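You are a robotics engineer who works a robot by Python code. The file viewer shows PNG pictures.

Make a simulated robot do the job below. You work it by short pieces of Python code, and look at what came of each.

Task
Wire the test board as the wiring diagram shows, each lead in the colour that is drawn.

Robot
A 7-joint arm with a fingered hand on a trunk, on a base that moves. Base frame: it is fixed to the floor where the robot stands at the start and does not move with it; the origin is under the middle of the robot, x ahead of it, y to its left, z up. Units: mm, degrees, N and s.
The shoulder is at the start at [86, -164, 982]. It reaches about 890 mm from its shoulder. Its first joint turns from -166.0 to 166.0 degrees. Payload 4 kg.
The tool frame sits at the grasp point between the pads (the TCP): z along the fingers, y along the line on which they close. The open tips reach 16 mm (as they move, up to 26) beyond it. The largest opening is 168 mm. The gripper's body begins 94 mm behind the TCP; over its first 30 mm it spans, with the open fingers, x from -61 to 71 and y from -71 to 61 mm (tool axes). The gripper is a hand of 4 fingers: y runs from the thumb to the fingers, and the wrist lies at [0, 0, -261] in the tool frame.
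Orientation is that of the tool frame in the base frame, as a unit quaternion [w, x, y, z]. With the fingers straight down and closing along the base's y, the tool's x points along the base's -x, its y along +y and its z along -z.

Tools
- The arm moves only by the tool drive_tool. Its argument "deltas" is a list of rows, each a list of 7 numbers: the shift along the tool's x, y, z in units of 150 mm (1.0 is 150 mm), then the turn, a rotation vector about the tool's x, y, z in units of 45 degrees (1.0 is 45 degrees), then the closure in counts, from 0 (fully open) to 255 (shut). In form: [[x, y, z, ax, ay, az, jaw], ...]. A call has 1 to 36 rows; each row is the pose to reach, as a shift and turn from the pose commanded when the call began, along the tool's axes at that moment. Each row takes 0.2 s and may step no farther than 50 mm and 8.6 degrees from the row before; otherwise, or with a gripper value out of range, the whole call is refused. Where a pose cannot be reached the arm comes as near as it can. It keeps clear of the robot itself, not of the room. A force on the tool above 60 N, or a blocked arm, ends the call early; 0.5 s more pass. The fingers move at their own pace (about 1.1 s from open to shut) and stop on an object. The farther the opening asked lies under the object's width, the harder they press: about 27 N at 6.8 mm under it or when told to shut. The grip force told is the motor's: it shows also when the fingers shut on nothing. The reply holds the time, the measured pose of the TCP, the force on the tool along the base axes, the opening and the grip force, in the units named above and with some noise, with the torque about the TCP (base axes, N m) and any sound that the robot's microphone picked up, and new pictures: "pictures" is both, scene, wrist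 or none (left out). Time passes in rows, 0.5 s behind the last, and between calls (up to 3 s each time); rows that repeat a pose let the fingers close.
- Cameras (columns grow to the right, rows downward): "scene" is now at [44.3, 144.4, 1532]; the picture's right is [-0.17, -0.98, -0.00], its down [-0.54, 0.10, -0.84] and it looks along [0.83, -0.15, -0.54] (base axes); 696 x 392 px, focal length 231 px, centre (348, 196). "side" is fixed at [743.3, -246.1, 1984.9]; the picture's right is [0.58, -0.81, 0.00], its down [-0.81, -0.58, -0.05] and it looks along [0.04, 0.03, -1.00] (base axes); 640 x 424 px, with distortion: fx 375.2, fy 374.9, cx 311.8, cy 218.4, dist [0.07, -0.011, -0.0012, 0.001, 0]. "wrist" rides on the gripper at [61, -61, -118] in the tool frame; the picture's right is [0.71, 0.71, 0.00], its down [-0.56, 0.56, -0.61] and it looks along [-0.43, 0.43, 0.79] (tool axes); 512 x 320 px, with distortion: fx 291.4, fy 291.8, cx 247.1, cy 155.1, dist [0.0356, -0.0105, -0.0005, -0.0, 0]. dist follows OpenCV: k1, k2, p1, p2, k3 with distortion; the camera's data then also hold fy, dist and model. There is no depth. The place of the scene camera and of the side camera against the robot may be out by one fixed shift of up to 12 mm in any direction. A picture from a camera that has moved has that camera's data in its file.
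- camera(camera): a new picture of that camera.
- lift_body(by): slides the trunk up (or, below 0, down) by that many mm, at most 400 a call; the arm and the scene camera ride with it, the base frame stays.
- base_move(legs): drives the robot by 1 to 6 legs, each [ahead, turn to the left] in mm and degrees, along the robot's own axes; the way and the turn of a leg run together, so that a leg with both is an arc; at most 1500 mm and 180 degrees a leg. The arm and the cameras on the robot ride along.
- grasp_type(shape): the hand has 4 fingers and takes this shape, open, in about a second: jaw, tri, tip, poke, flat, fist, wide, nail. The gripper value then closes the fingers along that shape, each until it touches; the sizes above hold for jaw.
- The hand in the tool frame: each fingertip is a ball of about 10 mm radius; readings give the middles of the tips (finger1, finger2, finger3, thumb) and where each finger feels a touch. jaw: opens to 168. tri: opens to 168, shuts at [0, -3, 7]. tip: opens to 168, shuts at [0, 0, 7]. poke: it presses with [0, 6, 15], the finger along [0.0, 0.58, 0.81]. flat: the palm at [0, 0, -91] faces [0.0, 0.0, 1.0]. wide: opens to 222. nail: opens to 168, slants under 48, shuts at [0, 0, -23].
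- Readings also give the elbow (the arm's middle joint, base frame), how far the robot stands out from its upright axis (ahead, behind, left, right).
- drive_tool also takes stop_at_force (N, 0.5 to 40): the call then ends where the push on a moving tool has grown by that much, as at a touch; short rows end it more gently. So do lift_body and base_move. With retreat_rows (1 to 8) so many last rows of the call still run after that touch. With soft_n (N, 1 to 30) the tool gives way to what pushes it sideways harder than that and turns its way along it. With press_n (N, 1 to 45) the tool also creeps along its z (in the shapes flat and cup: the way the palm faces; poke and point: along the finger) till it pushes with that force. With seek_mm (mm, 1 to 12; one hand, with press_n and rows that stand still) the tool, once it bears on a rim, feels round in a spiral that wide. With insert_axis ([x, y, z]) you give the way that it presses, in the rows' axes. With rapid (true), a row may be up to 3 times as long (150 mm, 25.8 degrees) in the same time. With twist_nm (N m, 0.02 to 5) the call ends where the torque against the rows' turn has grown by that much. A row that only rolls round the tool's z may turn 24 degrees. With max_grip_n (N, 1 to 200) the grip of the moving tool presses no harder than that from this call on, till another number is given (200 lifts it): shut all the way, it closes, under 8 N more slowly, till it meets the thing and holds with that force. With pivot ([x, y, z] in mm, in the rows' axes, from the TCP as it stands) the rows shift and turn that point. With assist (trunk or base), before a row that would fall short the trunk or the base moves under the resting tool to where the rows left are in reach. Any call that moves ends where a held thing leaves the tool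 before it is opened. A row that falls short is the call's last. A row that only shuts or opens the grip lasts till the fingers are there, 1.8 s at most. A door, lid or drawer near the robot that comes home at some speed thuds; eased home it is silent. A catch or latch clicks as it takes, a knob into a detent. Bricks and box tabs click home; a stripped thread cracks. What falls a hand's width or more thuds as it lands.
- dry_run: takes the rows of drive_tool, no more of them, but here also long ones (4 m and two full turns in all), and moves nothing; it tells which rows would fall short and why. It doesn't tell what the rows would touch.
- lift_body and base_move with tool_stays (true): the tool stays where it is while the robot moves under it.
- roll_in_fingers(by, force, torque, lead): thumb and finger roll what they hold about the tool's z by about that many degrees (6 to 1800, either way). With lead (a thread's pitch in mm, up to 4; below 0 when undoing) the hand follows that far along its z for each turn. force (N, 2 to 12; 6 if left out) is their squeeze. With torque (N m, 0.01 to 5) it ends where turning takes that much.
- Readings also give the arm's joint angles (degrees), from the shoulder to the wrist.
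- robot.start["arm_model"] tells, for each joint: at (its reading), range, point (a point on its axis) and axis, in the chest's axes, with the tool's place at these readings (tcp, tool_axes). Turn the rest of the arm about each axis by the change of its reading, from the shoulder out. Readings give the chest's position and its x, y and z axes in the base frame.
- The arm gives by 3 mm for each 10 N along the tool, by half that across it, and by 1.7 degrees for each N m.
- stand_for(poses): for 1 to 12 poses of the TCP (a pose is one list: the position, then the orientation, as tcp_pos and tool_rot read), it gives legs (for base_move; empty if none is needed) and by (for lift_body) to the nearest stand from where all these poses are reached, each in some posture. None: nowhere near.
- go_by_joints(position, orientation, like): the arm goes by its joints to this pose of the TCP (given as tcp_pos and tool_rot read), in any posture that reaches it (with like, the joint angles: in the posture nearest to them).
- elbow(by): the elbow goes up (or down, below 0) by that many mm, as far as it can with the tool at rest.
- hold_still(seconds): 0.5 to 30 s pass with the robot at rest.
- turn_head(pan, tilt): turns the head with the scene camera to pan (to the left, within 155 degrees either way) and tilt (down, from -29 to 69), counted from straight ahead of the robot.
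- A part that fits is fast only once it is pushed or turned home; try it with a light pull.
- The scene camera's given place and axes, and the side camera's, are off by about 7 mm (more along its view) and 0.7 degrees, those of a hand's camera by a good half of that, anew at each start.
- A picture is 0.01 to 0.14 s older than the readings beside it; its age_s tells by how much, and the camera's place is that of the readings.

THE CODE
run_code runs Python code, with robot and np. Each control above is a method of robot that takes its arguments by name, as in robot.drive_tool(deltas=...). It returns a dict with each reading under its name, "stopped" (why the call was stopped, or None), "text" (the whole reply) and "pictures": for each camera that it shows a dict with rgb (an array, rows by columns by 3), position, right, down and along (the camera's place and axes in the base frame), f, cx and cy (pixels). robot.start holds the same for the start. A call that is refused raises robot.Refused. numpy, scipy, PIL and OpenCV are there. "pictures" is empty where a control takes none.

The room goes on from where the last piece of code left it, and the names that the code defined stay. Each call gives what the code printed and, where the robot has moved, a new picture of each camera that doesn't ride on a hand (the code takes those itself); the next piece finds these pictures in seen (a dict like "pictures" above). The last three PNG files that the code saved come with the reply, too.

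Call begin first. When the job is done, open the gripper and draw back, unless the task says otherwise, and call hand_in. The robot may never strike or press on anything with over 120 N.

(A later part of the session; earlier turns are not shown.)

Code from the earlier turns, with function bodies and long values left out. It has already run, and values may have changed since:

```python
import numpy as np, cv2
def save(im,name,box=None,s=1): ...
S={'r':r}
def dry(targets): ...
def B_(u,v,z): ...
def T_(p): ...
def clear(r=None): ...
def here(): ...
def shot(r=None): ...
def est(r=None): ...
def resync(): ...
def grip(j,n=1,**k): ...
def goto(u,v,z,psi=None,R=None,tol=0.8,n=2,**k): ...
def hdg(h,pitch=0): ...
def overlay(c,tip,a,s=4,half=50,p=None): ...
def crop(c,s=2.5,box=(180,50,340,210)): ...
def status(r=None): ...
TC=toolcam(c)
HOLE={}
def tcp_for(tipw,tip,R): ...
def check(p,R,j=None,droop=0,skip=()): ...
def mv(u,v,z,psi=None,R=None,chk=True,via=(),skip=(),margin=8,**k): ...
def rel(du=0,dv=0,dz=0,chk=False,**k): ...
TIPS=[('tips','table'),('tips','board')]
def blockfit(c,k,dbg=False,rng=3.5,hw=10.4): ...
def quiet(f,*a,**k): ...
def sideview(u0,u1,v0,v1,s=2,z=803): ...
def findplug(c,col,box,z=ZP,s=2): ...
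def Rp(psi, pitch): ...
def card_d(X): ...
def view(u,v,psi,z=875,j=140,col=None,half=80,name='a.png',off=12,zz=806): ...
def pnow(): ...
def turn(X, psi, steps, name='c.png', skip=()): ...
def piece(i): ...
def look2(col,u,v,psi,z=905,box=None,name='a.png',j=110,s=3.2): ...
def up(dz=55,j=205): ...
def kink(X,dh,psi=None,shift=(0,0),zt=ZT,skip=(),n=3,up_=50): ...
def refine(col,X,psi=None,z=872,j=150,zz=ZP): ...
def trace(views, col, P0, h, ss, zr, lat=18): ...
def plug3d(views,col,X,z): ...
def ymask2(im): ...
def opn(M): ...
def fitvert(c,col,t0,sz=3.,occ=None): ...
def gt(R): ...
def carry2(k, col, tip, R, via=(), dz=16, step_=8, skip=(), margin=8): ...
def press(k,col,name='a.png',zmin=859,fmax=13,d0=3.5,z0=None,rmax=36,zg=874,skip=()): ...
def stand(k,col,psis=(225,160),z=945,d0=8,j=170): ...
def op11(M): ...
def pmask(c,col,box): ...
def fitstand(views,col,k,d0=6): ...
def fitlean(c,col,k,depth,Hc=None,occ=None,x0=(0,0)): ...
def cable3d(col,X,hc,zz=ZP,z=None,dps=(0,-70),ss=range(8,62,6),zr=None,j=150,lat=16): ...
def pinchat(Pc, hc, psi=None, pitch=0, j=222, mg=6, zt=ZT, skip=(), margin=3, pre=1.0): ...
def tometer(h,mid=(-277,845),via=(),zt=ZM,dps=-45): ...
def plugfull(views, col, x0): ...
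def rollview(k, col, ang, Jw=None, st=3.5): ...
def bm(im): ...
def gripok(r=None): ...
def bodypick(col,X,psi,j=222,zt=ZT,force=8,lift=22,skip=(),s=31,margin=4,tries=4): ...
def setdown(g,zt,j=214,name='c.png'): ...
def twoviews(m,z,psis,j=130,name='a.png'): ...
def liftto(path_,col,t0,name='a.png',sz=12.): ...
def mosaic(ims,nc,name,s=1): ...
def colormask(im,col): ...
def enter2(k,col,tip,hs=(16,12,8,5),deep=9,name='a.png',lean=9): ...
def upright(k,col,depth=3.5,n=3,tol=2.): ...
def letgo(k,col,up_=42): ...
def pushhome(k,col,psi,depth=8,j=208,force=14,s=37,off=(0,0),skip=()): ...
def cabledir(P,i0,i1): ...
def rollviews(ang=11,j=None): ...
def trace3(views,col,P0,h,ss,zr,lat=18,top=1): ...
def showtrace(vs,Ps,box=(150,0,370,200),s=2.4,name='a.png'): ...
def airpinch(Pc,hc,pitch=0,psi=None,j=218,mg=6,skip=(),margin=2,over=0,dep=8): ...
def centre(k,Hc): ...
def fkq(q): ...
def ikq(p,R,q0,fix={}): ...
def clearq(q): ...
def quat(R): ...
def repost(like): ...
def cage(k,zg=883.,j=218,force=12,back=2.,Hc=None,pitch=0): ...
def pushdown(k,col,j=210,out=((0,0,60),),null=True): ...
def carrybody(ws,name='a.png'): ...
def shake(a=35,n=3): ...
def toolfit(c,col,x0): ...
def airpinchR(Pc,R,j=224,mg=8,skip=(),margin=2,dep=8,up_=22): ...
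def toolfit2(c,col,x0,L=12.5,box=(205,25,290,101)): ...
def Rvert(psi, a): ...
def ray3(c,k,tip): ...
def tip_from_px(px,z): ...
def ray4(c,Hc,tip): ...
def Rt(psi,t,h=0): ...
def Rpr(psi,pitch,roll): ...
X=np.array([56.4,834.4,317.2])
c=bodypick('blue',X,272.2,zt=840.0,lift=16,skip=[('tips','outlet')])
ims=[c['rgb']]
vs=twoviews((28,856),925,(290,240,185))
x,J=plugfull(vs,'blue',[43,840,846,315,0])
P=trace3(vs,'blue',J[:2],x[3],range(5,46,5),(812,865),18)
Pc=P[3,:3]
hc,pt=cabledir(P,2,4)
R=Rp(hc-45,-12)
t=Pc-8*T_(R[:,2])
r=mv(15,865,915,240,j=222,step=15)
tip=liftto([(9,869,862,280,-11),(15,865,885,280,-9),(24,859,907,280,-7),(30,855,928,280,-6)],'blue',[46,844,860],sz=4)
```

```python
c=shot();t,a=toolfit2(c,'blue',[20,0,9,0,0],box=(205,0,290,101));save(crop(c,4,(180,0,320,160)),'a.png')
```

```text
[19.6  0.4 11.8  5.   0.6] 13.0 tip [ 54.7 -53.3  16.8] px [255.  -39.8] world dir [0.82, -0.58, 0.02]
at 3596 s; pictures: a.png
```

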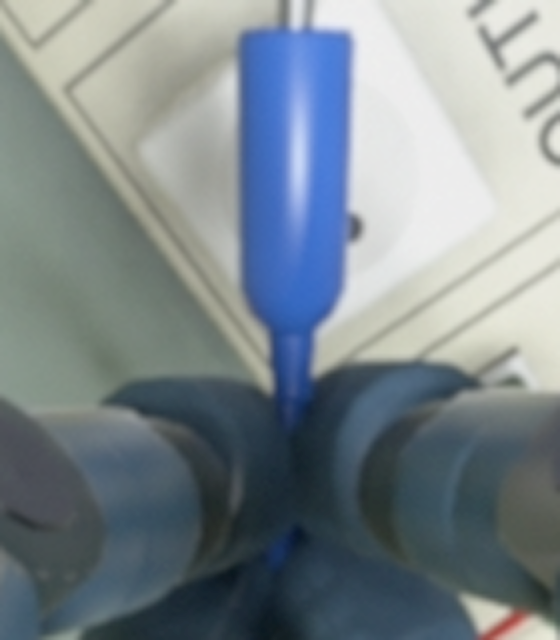

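```python
r=mv(40,905,915,R=Rp(250,0),step=7,ang=4);r=mv(48,935,888,R=Rp(228,10),step=7,ang=4,hold=2,pictures='wrist');c0=shot(r);print(r['joint angles'],clear())
c=shake(30,3);status()
t,a=toolfit2(c,'blue',[20,0,11,10,0],box=(205,0,290,101))
mosaic([crop(c0,3,(180,0,320,160)),crop(c,3,(180,0,320,160))],2,'a.png');save(sideview(-250,350,700,1080,2),'b.png')
```

```text
[-3.9, 49.9, 40.9, 83.5, -7.4, 46.9, -71.5] {'j2': 28, 'up': 86, 'fore': 137, 'hand': 196}
at [ 49.9 931.3 886.5] gap 0.3 grip 7.9 F [ 0.3  0.1 -0.1] tips [[12, 0, 9], [0, 10, 8], [-14, 0, 8], [0, -9, 8]] touch None 
[19.3 -0.  12.6 -1.  -3.4] 7.8 tip [ 51.4 -56.3  11.6] px [243.7 -37.8] world dir [0.12, -0.98, -0.15]
at 3602 s; pictures: scene, side, a.png, b.png
```

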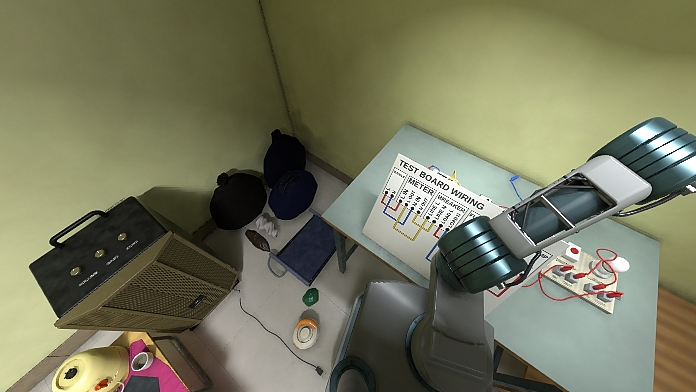

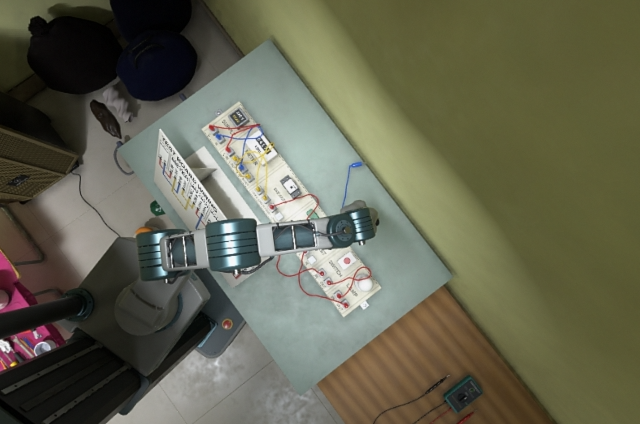

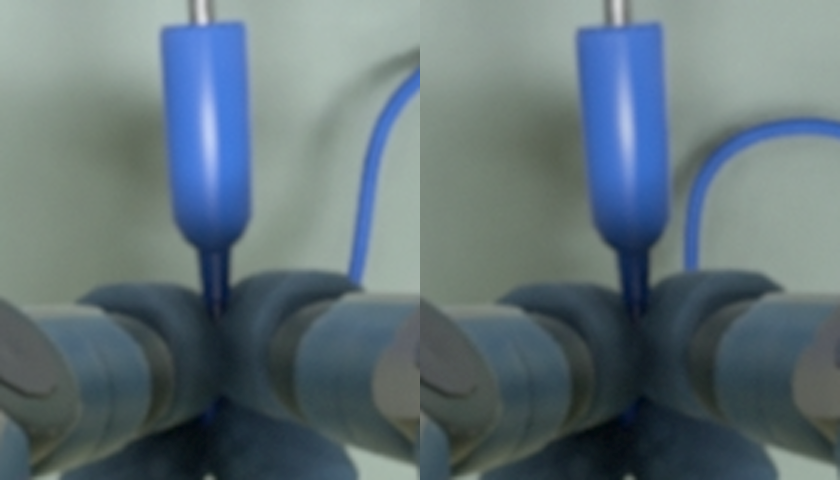

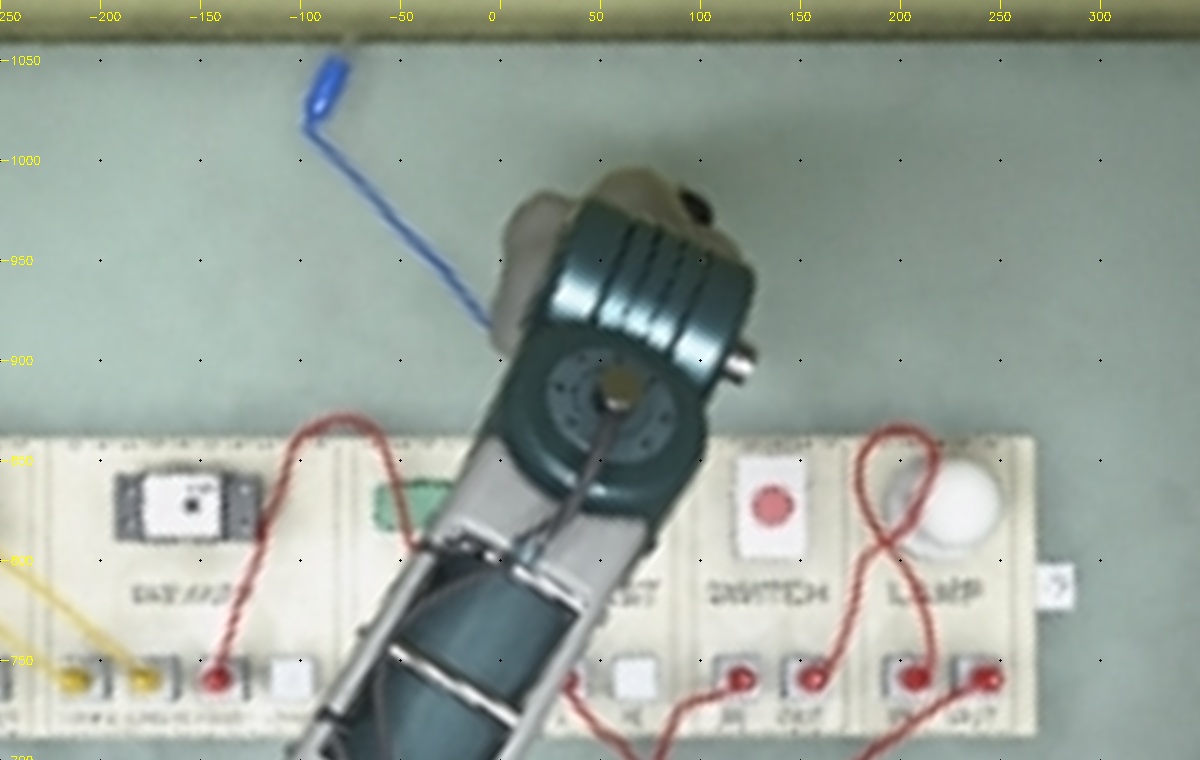

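```python
f_=np.array([1,-1,0])/2**.5;Jt=19.3*f_+np.array([0,0,12.6])
def hand_for(Q,th,pitch,psi=225):
    R=Rp(psi,pitch);fw=T_(hdg(psi+45));Jw=np.array(Q,float)+57*(-fw*np.cos(np.radians(th))+np.array([0,0,np.sin(np.radians(th))]))
    return T_(B_(*Jw)-R@Jt),R
plan=[((48,864,850),30,30),((48,864,828),30,30),((48,855,828),31,30),((48,854.5,828),45,27),((48,854.5,828),60,22),((48,855,828),75,15),((48,857,828),88,8),((48,859,828),98,4)]
for Q,th,pt in plan:
    p,R=hand_for(Q,th,pt);print(p.round(1),check(B_(*p),R,255,0,())[:2])
print(dry([(B_(*hand_for(*w)[0]),hand_for(*w)[1]) for w in plan])[:200])
```

```text
[ 48.  923.8 899.1] [(64.0, 'thumb', 'outlet'), (64.2, 'cam', 'plug13')]
[ 48.  923.8 877.1] [(43.5, 'thumb', 'outlet'), (44.6, 'cam', 'plug13')]
[ 48.  914.3 877.9] [(41.2, 'thumb', 'outlet'), (41.5, 'cam', 'plug13')]
[ 48.  906.3 888.3] [(48.6, 'thumb', 'outlet'), (55.9, 'thumb', 'switch')]
[ 48.  896.2 896.3] [(49.4, 'thumbtip', 'outlet'), (65.7, 'thumb', 'switch')]
[ 48.  885.1 900.2] [(46.9, 'thumbtip', 'outlet'), (67.7, 'thumbtip', 'board')]
[ 48.  876.3 900.1] [(43.9, 'thumbtip', 'outlet'), (66.6, 'thumbtip', 'switch')]
[ 48.  869.4 898.4] [(41.0, 'thumbtip', 'outlet'), (64.1, 'f1tip', 'fuse')]
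every row is in reach
fingertips at the last pose, as now bent (base frame): [[810.0, -294.0, 889.0], [824.0, -300.0, 891.0], [822.0, -317.0, 891.0], [807.0, -309.0, 890.0]]
at 3602 s; pictures: scene, side
```

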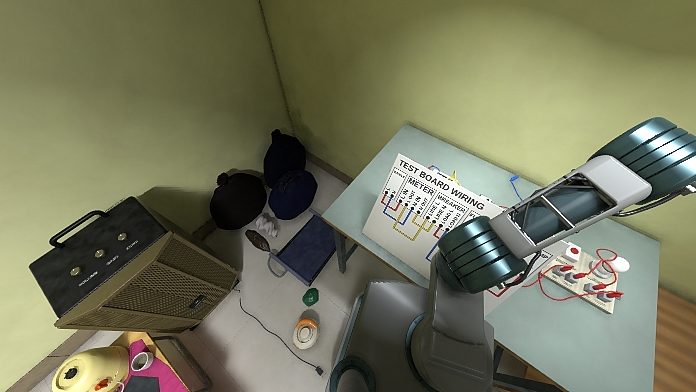

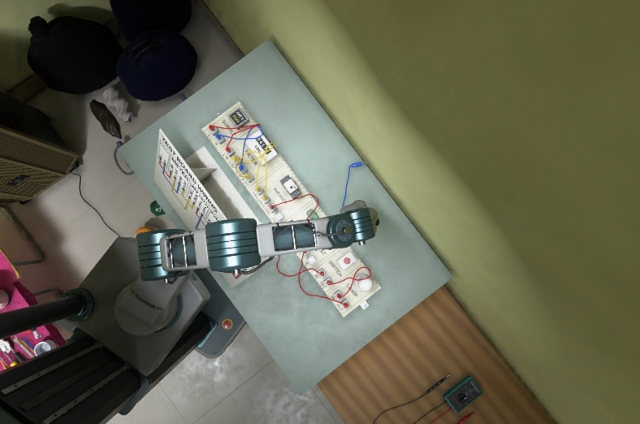

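```python
ims=[]
for i,w in enumerate(plan):
    p,R=hand_for(*w);p=p+[-1.5,0,0]
    r=mv(*p,R=R,step=5 if i<2 else 3,ang=3,hold=2,pictures='wrist');c=shot(r);ims.append(crop(c,2.2,(180,0,320,160)));print(est(),T_(r['force']),r['joint angles'][4:],min(clear().values()))
mosaic(ims,4,'a.png')
```

```text
[ 45.7 922.  898.2] [0.4 0.5 0.2] [-19.4, 18.4, -74.6] 35
[ 48.2 923.3 875.6] [1.1 0.1 1.3] [-19.0, 15.5, -75.6] 35
[ 47.1 912.5 877.1] [-0.1 -0.1  0.4] [-19.4, 14.9, -76.7] 35
[ 45.2 904.7 888.5] [ 0.4 -0.2  0.4] [-17.7, 19.9, -75.5] 35
[ 46.2 895.2 896.1] [0.2 0.8 0.6] [-15.0, 27.7, -74.1] 34
[ 46.1 884.2 899. ] [ 0.6 -0.   0.1] [-10.8, 36.8, -73.1] 32
[ 46.  875.1 900.4] [ 0.5 -0.3 -0.3] [-6.2, 45.7, -73.0] 31
[ 46.  868.8 898.1] [0.4 0.7 0. ] [-2.8, 50.2, -73.6] 30
at 3614 s; pictures: scene, side, a.png
```

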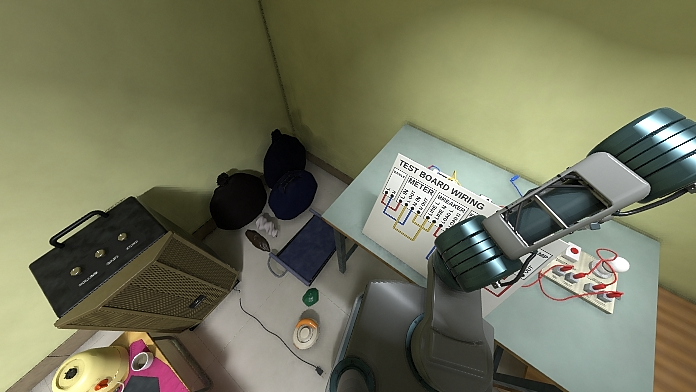

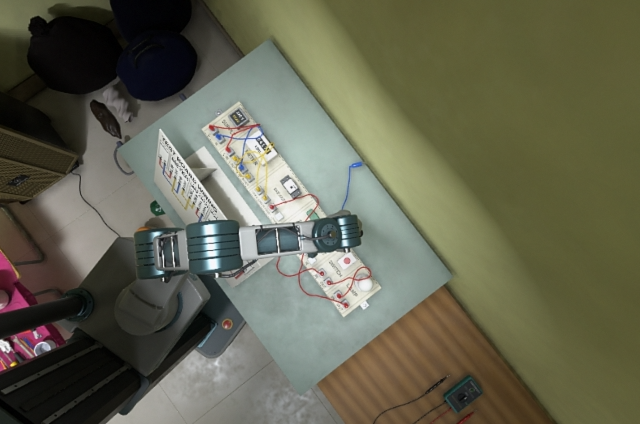

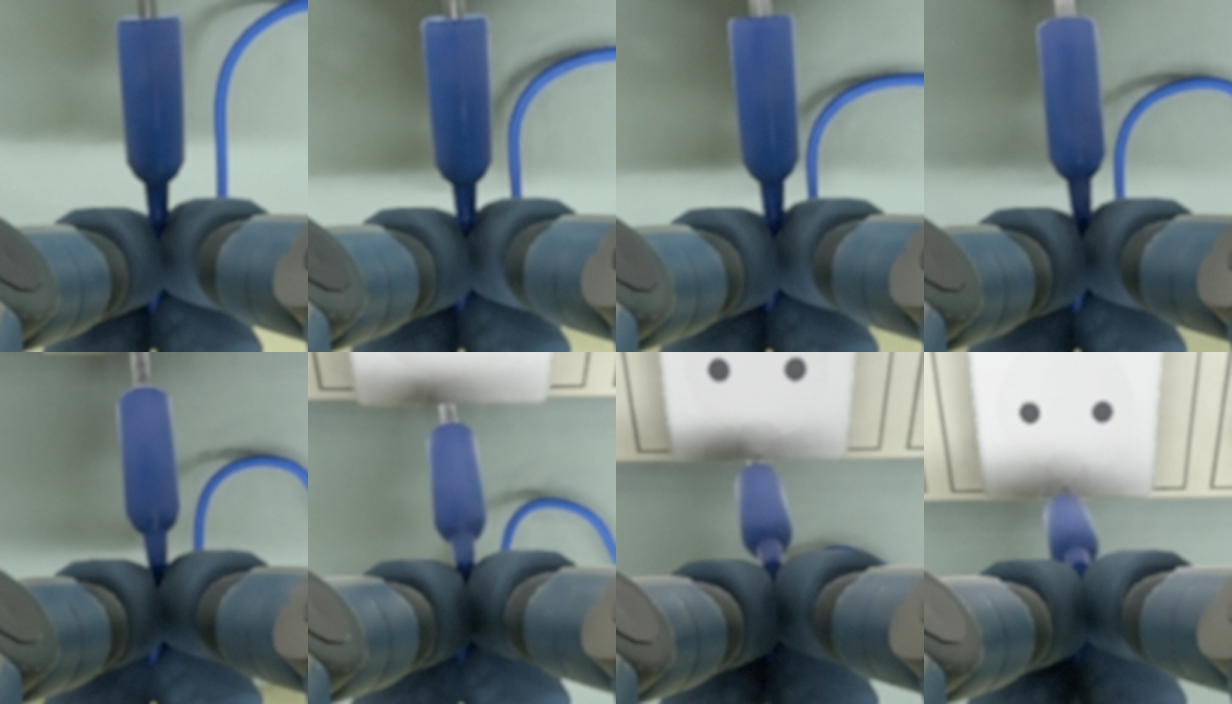

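```python
r=rel(0,4,8,step=3);r=mv(46,868,935,R=Rp(225,0),step=5,ang=3,hold=5,pictures='wrist');c=shot(r)
t,a=toolfit2(c,'blue',[17,0,15,70,0],box=(205,25,290,110))
mosaic([crop(c,4,(190,10,310,130)),overlay(c,t,a,4,60,p=TC)],2,'a.png')
```

```text
[14.7 -0.  19.3 57.6 -7.6] 6.2 tip [ 26.4 -37.1  67. ] px [237.6  15.4] world dir [0.14, -0.53, -0.84]
at 3617 s; pictures: scene, side, a.png
```

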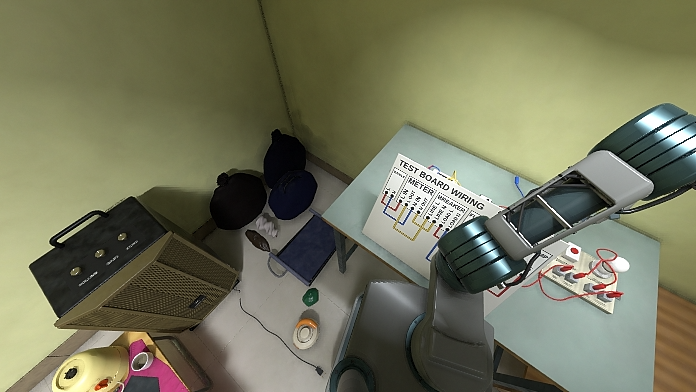

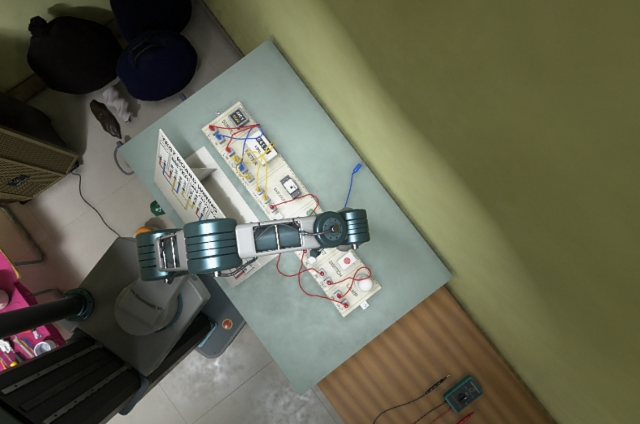

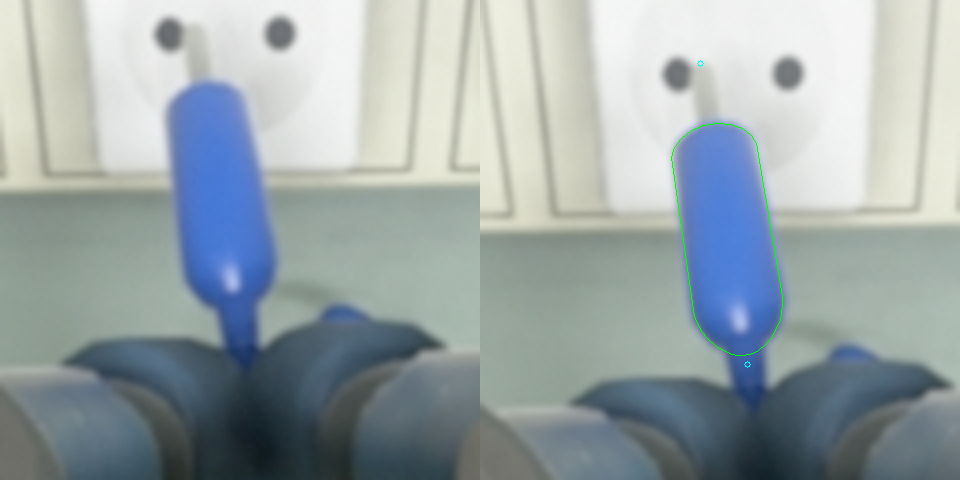

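```python
Ht=7*f_+np.array([0,0,9.])
def hand2(Q,th,pitch,psi=225,L=69.5):
    R=Rp(psi,pitch);fw=T_(hdg(psi+45));Hw=np.array(Q,float)+L*(-fw*np.cos(np.radians(th))+np.array([0,0,np.sin(np.radians(th))]))
    return T_(B_(*Hw)-R@Ht),R
plan=[((46,864,855),58,0),((46,864,829),58,0),((46,857,829),70,0),((46,858,829),85,-3),((46,860,829),100,-7),((46,862,829),112,-11)]
print([check(B_(*hand2(*w)[0]),hand2(*w)[1],255)[0] for w in plan]);print(dry([(B_(*hand2(*w)[0]),hand2(*w)[1]) for w in plan])[:100])
ims=[]
for i,w in enumerate(plan):
    p,R=hand2(*w);p=p+([-6,0,0] if i<3 else [-4,0,0])
    r=mv(*p,R=R,step=5 if i<2 else 3,ang=3,hold=2 if i<5 else 8,pictures='wrist');c=shot(r);ims.append(crop(c,2.2,(180,0,320,160)));print(est(),T_(r['force']),r['joint angles'][4:],min(clear().values()))
r=rel(0,14,4,step=3);r=rel(0,10,14,step=3);r=mv(46,868,940,R=Rp(225,0),step=5,ang=3,hold=5,pictures='wrist');c=shot(r)
t,a=toolfit2(c,'blue',[12,0,20,75,-5],box=(205,25,290,110));ims.append(cv2.resize(overlay(c,t,a,4,60,p=TC),(352,352)))
mosaic(ims,4,'a.png')
```

```text
[(78.0, 'thumbtip', 'outlet'), (57.0, 'thumbtip', 'outlet'), (51.3, 'thumbtip', 'outlet'), (50.3, 'f1tip', 'outlet'), (47.6, 'f3tip', 'outlet'), (42.3, 'f2tip', 'outlet')]
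every row is in reach
fingertips at the last pose, as now bent (base frame): [[785.0, -284.0, 894.0]
[ 40.7 907.5 922.6] [ 0.4  0.4 -0.7] [0.3, 63.1, -71.0] 28
[ 39.2 906.9 897.7] [0.  0.9 0.4] [0.2, 59.4, -70.9] 28
[ 39.2 887.1 903.8] [ 0.   0.  -0.4] [0.2, 57.9, -72.4] 30
[ 41.1 870.7 907.1] [0.  0.6 0.2] [3.2, 60.7, -74.7] 29
[ 42.8 854.1 906.1] [-0.6 -0.2  0.6] [7.2, 63.8, -77.5] 29
[ 42.5 844.3 901.1] [-0.6  0.  -0.1] [12.1, 67.0, -80.2] 27
[15.  -0.3 18.6 58.5 -8. ] 6.3 tip [ 25.6 -37.3  66.8] px [236.5  16.3] world dir [0.14, -0.52, -0.84]
at 3634 s; pictures: scene, side, a.png
```

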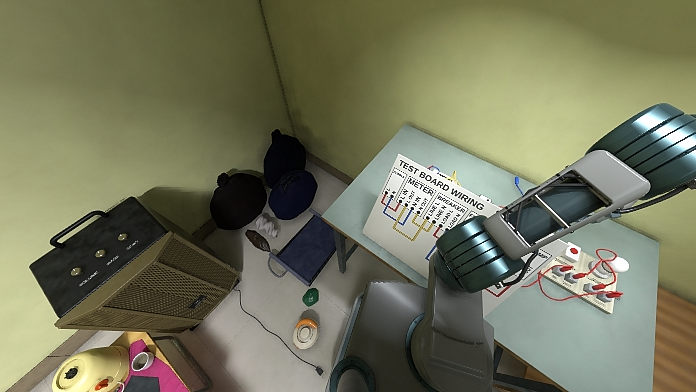

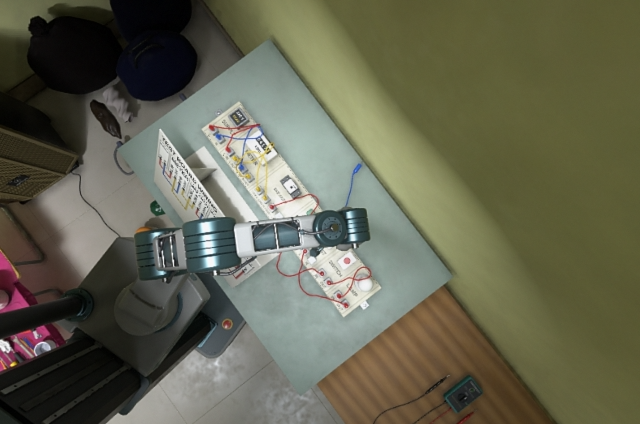

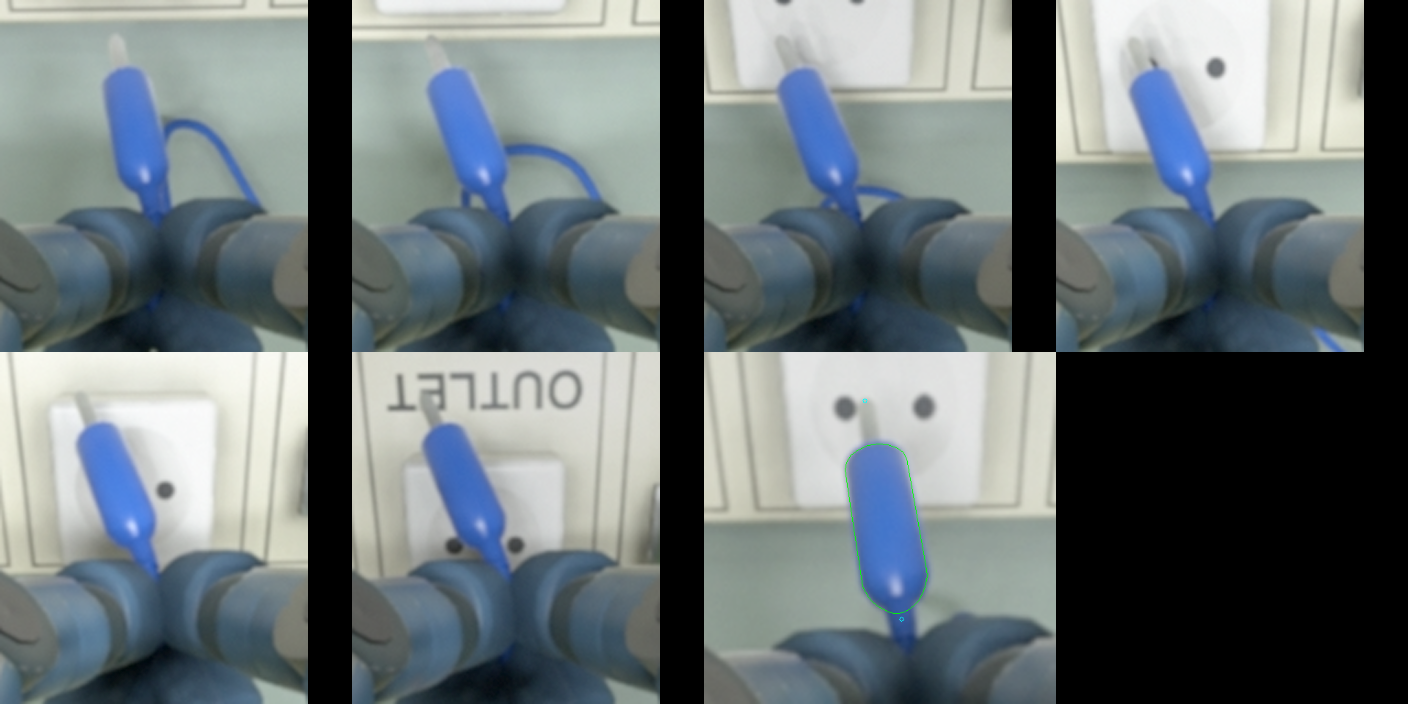

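```python
for ps in (295,305,315):
    R=Rvert(ps,a);p=tcp_for(HOLE[10]+[0,0,-6],t,R);print(ps,p.round(),check(B_(*p),R,255)[:3])
R=Rvert(305,a);p=tcp_for(HOLE[10]+[0,0,55],t,R)
ws=[((20,850,965),Rp(240,5)),((-50,800,975),Rp(275,15)),(p,R)]
print(dry([(B_(*w),R_) for w,R_ in ws]+[(B_(*(p-[0,0,60])),R)])[:200])
ims=[]
for w,R_ in ws:
    r=mv(*w,R=R_,step=7,ang=4,hold=3,pictures='wrist');c=shot(r);print(est(),r['joint angles'],clear())
    t,a=toolfit2(c,'blue',[15,0,18,58,-8],box=(195,15,300,110));ims.append(crop(c,2.6,(170,0,330,160)))
mosaic(ims,3,'a.png');save(sideview(-250,350,700,1080,2),'b.png')
```

```text
295 [-103.  750.  913.] [(22.6, 'f2tip', 'plug9'), (27.8, 'thumb', 'plug11'), (38.8, 'thumb', 'plug12')]
305 [-104.  749.  913.] [(22.7, 'f2tip', 'plug9'), (31.0, 'thumb', 'plug11'), (44.9, 'thumb', 'plug12')]
315 [-104.  749.  913.] [(22.3, 'f3tip', 'plug9'), (34.0, 'f1', 'plug11'), (47.8, 'f3tip', 'plug8')]
every row is in reach
fingertips at the last pose, as now bent (base frame): [[735.0, -122.0, 903.0], [742.0, -111.0, 912.0], [758.0, -117.0, 911.0], [749.0, -127.0, 903.0]]
[ 19.6 849.1 964.7] [-8.6, 56.6, 22.2, 96.6, -6.0, 57.8, -85.9] {'j2': 32, 'up': 108, 'fore': 166, 'hand': 132}
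[16.2 -0.2 18.7 60.4 -8.9] 4.7 tip [ 24.8 -37.5  67.7] px [235.3  16.7] world dir [0.26, -0.36, -0.89]
[-50.1 799.1 975.8] [-12.7, 68.9, 10.7, 113.2, -25.7, 53.3, -113.2] {'j2': 37, 'up': 113, 'fore': 141, 'hand': 71}
[ 15.4  -0.7  19.5  57.6 -12.8] 8.0 tip [ 22.5 -41.4  66.5] px [227.8  15.2] world dir [0.36, -0.02, -0.93]
[-103.   749.8  974. ] [-3.3, 65.9, 18.2, 113.7, -52.7, 64.9, -125.5] {'j2': 27, 'up': 103, 'fore': 122, 'hand': 44}
[ 16.8  -2.6  19.7  56.1 -22.6] 7.9 tip [ 15.3 -50.   63.3] px [208.6  14.7] world dir [0.07, 0.25, -0.97]
at 3643 s; pictures: scene, side, a.png, b.png
```

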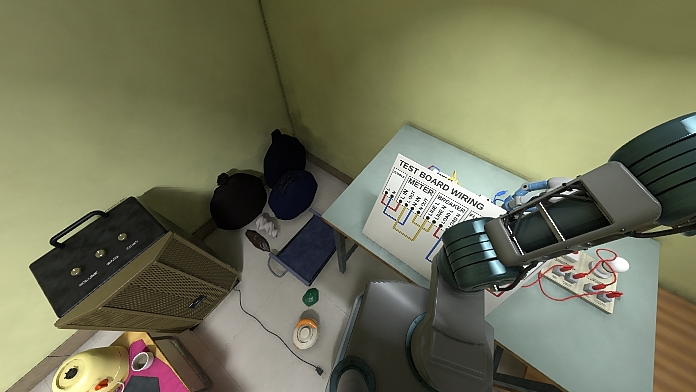

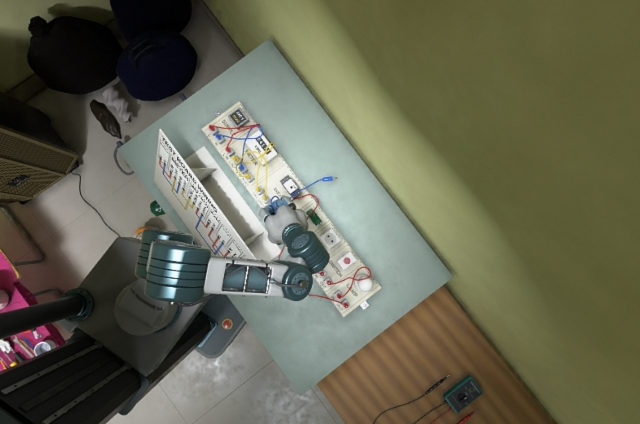

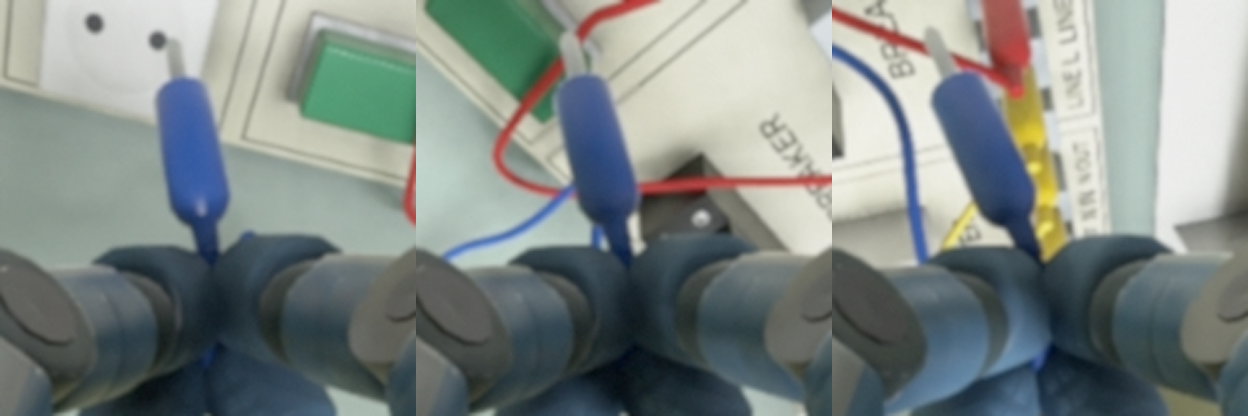

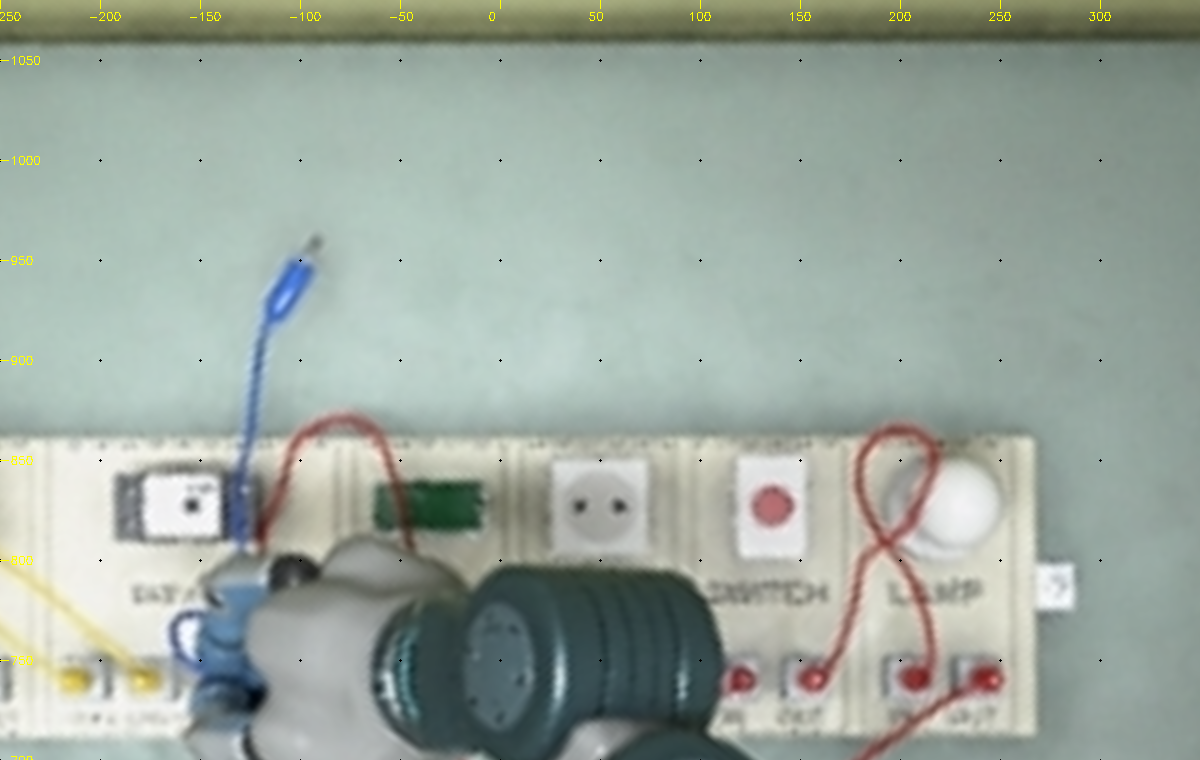

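```python
ims=[]
for ps,h in [(290,45),(288,28),(288,22)]:
    R=Rvert(ps,a);p=tcp_for(HOLE[10]+[0,0,h],t,R);print(p.round(),check(B_(*p),R,255)[:2],check(B_(*(p-[0,0,h+8])),R,255)[:2])
    r=mv(*p,R=R,step=5,ang=3,hold=4,pictures='wrist',margin=5);c=shot(r);print(est(),r['joint angles'],clear())
    t,a=toolfit2(c,'blue',[16,-1,19,57,-18],box=(190,15,300,110));ims.append(crop(c,3,(170,0,330,160)))
mosaic(ims,3,'a.png');print(blockfit(c,10),HOLE[10])
```

```text
[-102.  754.  965.] [(53.5, 'palm', 'card'), (67.7, 'thumbtip', 'plug9')] [(21.8, 'thumb', 'plug11'), (24.7, 'f2tip', 'plug9')]
[-100.1  753.1  964.7] [5.1, 56.9, 27.8, 108.4, -63.0, 67.0, -100.6] {'j2': 21, 'up': 97, 'fore': 121, 'hand': 59}
[ 16.3  -3.3  18.9  50.5 -29.8] 7.0 tip [ 11.4 -56.1  57.1] px [194.8  14.2] world dir [0.12, 0.09, -0.99]
[-99. 755. 946.] [(45.3, 'thumb', 'plug11'), (50.6, 'thumb', 'plug12')] [(15.8, 'thumb', 'plug11'), (24.8, 'thumb', 'plug12')]
[-99.4 752.9 946.4] [11.2, 50.7, 37.6, 104.5, -69.7, 66.8, -93.5] {'j2': 19, 'up': 89, 'fore': 112, 'hand': 72}
[ 15.8  -4.4  19.   45.4 -34.5] 6.9 tip [  8.5 -60.4  52.4] px [184.2  14.2] world dir [0.1, 0.06, -0.99]
[-97. 756. 940.] [(34.4, 'thumb', 'plug11'), (40.3, 'thumb', 'plug12')] [(12.4, 'thumb', 'plug11'), (21.5, 'thumb', 'plug12')]
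[-97.3 754.1 940.1] [18.3, 42.2, 45.9, 99.3, -78.8, 66.5, -84.6] {'j2': 18, 'up': 77, 'fore': 112, 'hand': 85}
[ 16.1  -4.9  18.8  42.2 -39.3] 6.2 tip [  5.6 -63.5  48.4] px [175.   15.8] world dir [0.06, 0.07, -1.0]
(array([-100.4,  746.3]), np.float64(0.1353299223572487)) [-101.2  746.1  838. ]
at 3648 s; pictures: scene, side, a.png
```

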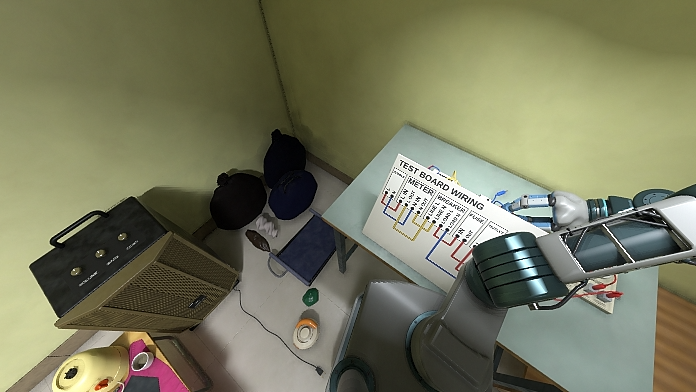

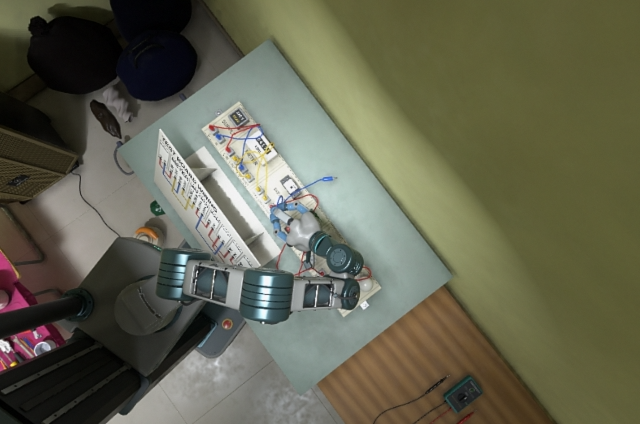

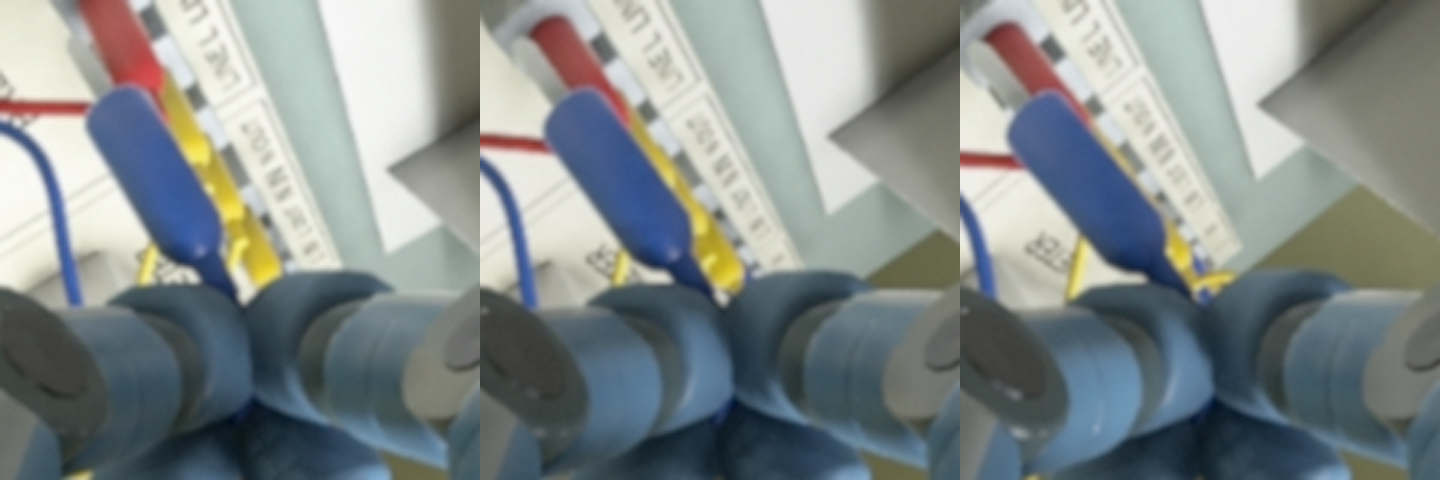

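```python
r=rel(dz=30,step=6)
r=mv(-70,790,972,R=Rp(285,18),step=5,ang=4,margin=5);print(r['joint angles'],clear())
r=mv(-30,828,945,R=Rp(283,0),step=6,ang=4,hold=4,pictures='wrist');c=shot(r);print(r['joint angles'],clear())
t,a=toolfit2(c,'blue',[16,-1,19,57,-12],box=(190,15,300,110));print(T_(c['tp']+c['tR']@t))
mosaic([c['rgb']],1,'a.png',2);save(sideview(-250,350,700,1080,2),'b.png')
```

```text
[12.5, 36.4, 0.1, 128.4, -27.6, 48.8, -115.8] {'j2': 19, 'up': 95, 'fore': 132, 'hand': 62}
[7.7, 26.1, 13.3, 113.8, -0.1, 52.8, -119.9] {'j2': 20, 'up': 96, 'fore': 158, 'hand': 116}
[15.2  0.9 20.5 61.4 -0.2] 4.6 tip [ 30.6 -29.5  70.5] px [251.3  18.3] world dir [0.41, -0.25, -0.88]
[  5.4 803.4 874.5]
at 3655 s; pictures: scene, side, a.png, b.png
```

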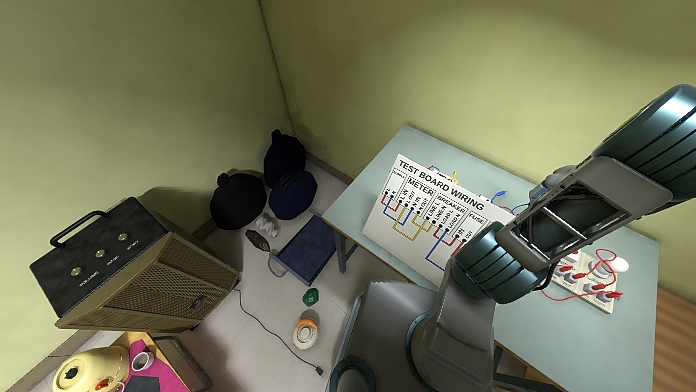

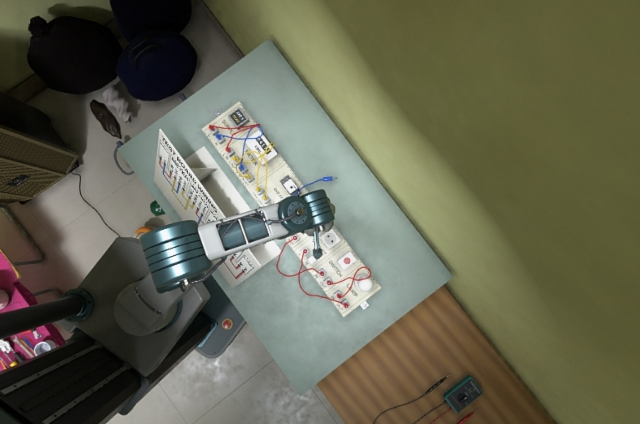

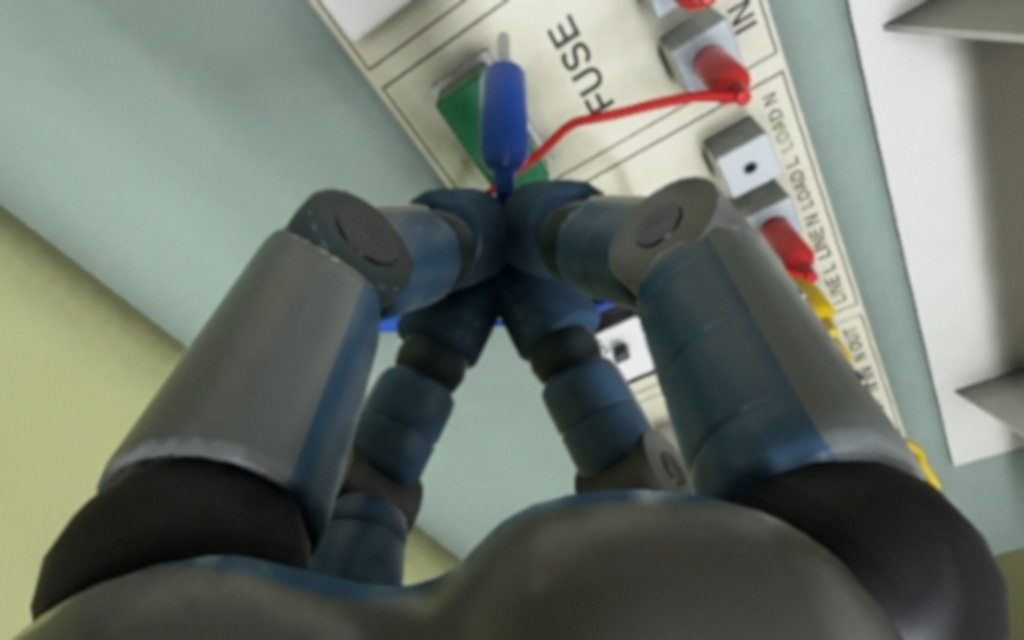

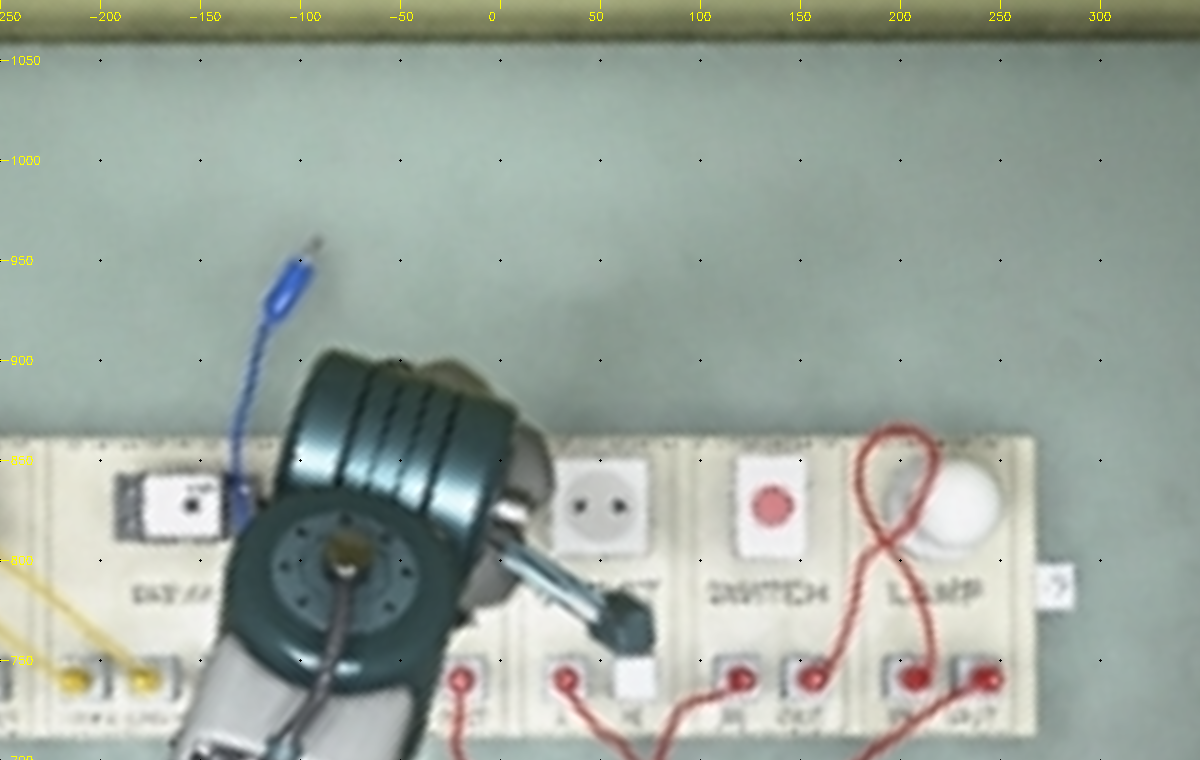

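```python
R=Rp(310,0);p=tcp_for([14,831,852],t,R);r=mv(*p,R=R,step=6,ang=4,hold=4,pictures='wrist');c=shot(r);ims=[crop(c,3,(170,0,330,160))]
t,a=toolfit2(c,'blue',[15,0,20,61,-3],box=(190,15,300,110));w=T_(c['tp']+c['tR']@t);print(w,r['joint angles'],clear())
p=here()+[15-w[0],831-w[1],822.5-w[2]];print(p,check(B_(*p),R,255)[:2])
r=mv(*p,R=R,step=4,hold=4,pictures='wrist');c=shot(r);ims.append(crop(c,3,(170,0,330,160)))
t,a=toolfit2(c,'blue',[15,0,20,61,-3],box=(190,15,300,110));w=T_(c['tp']+c['tR']@t);print(w)
mosaic(ims,2,'a.png')
```

```text
[15.8  0.5 19.2 61.8 -3. ] 4.1 tip [ 28.4 -31.9  69.4] px [246.1  18.6] world dir [0.48, 0.01, -0.88]
[ 14.2 833.  852.3] [11.7, 20.0, 16.8, 114.1, 0.2, 49.3, -145.0] {'j2': 19, 'up': 95, 'fore': 150, 'hand': 125}
[-27.5 833.4 892.7] [(36.2, 'f2tip', 'fuse'), (51.7, 'f2tip', 'fusebase')]
[15.6  0.3 18.2 60.1 -3.7] 3.1 tip [ 28.7 -33.5  67.5] px [244.6  17. ] world dir [0.5, 0.02, -0.86]
[ 16.6 831.2 824.6]
at 3660 s; pictures: scene, side, a.png
```

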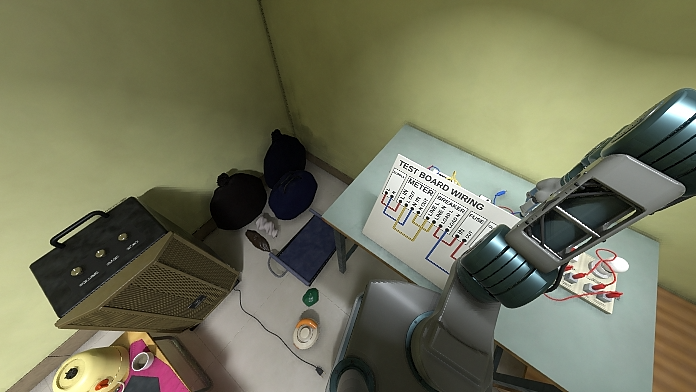

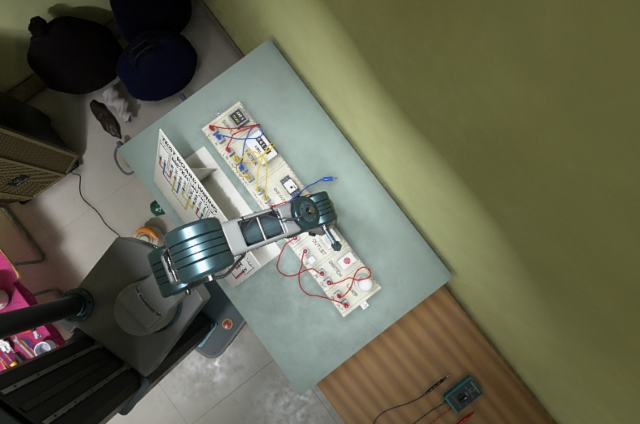

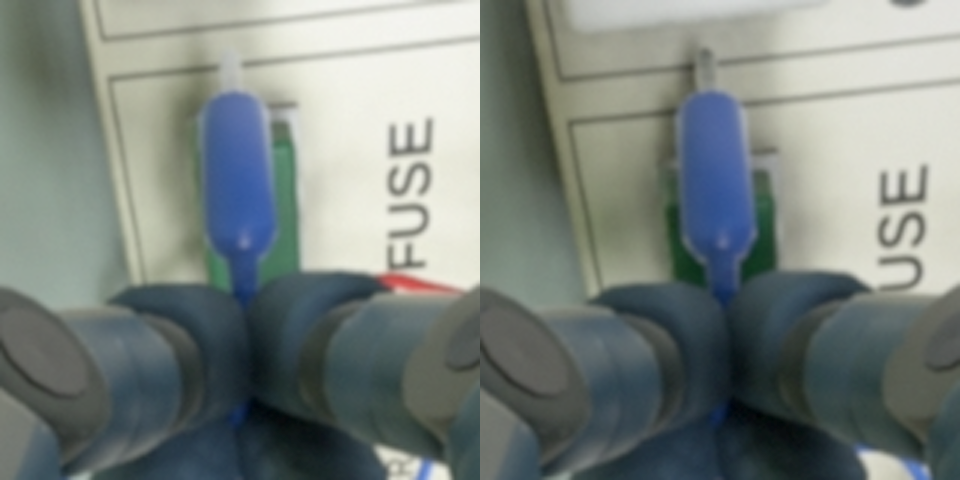

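```python
ims=[];off=here()-(w-69.5*T_(c['tR']@a));print(off)
for hu,hz in [(-9,884),(5,888.5),(20,891),(33,889),(42,886),(47,883.5)]:
    r=mv(*(np.array([hu,831.2,hz])+off),step=3,hold=2 if hu<47 else 8,pictures='wrist');c=shot(r);ims.append(crop(c,2.2,(180,0,320,160)));print(est(),T_(r['force']))
for hu,hz in [(33,890),(18,895)]: r=mv(*(np.array([hu,831.2,hz])+off),step=3)
r=mv(*(np.array([5,831.2,925])+off),step=4,hold=5,pictures='wrist');c=shot(r)
t,a=toolfit2(c,'blue',[10,0,21,80,-3],box=(190,25,300,115));ims.append(cv2.resize(overlay(c,t,a,4,60,p=TC),(352,352)))
mosaic(ims,4,'a.png')
```

```text
[-9.2  3.4  8. ]
[-19.  833.7 892.2] [-0.7 -0.3 -0.6]
[ -5.  833.4 896.7] [-0.  -0.3  0.2]
[ 11.3 833.5 898. ] [-0.3 -0.3  0.2]
[ 22.6 833.7 896.9] [-0.3  0.1 -0.4]
[ 32.9 834.  894.6] [-0.4 -0.4  1. ]
[ 37.1 833.6 891.7] [-0.6  0.1 -0.6]
[17.9  0.3 18.2 99.4 -2.3] 3.6 tip [ 4.7 -7.4 74.4] px [246.9  69.7] world dir [-0.16, 0.05, -0.99]
at 3676 s; pictures: scene, side, a.png
```

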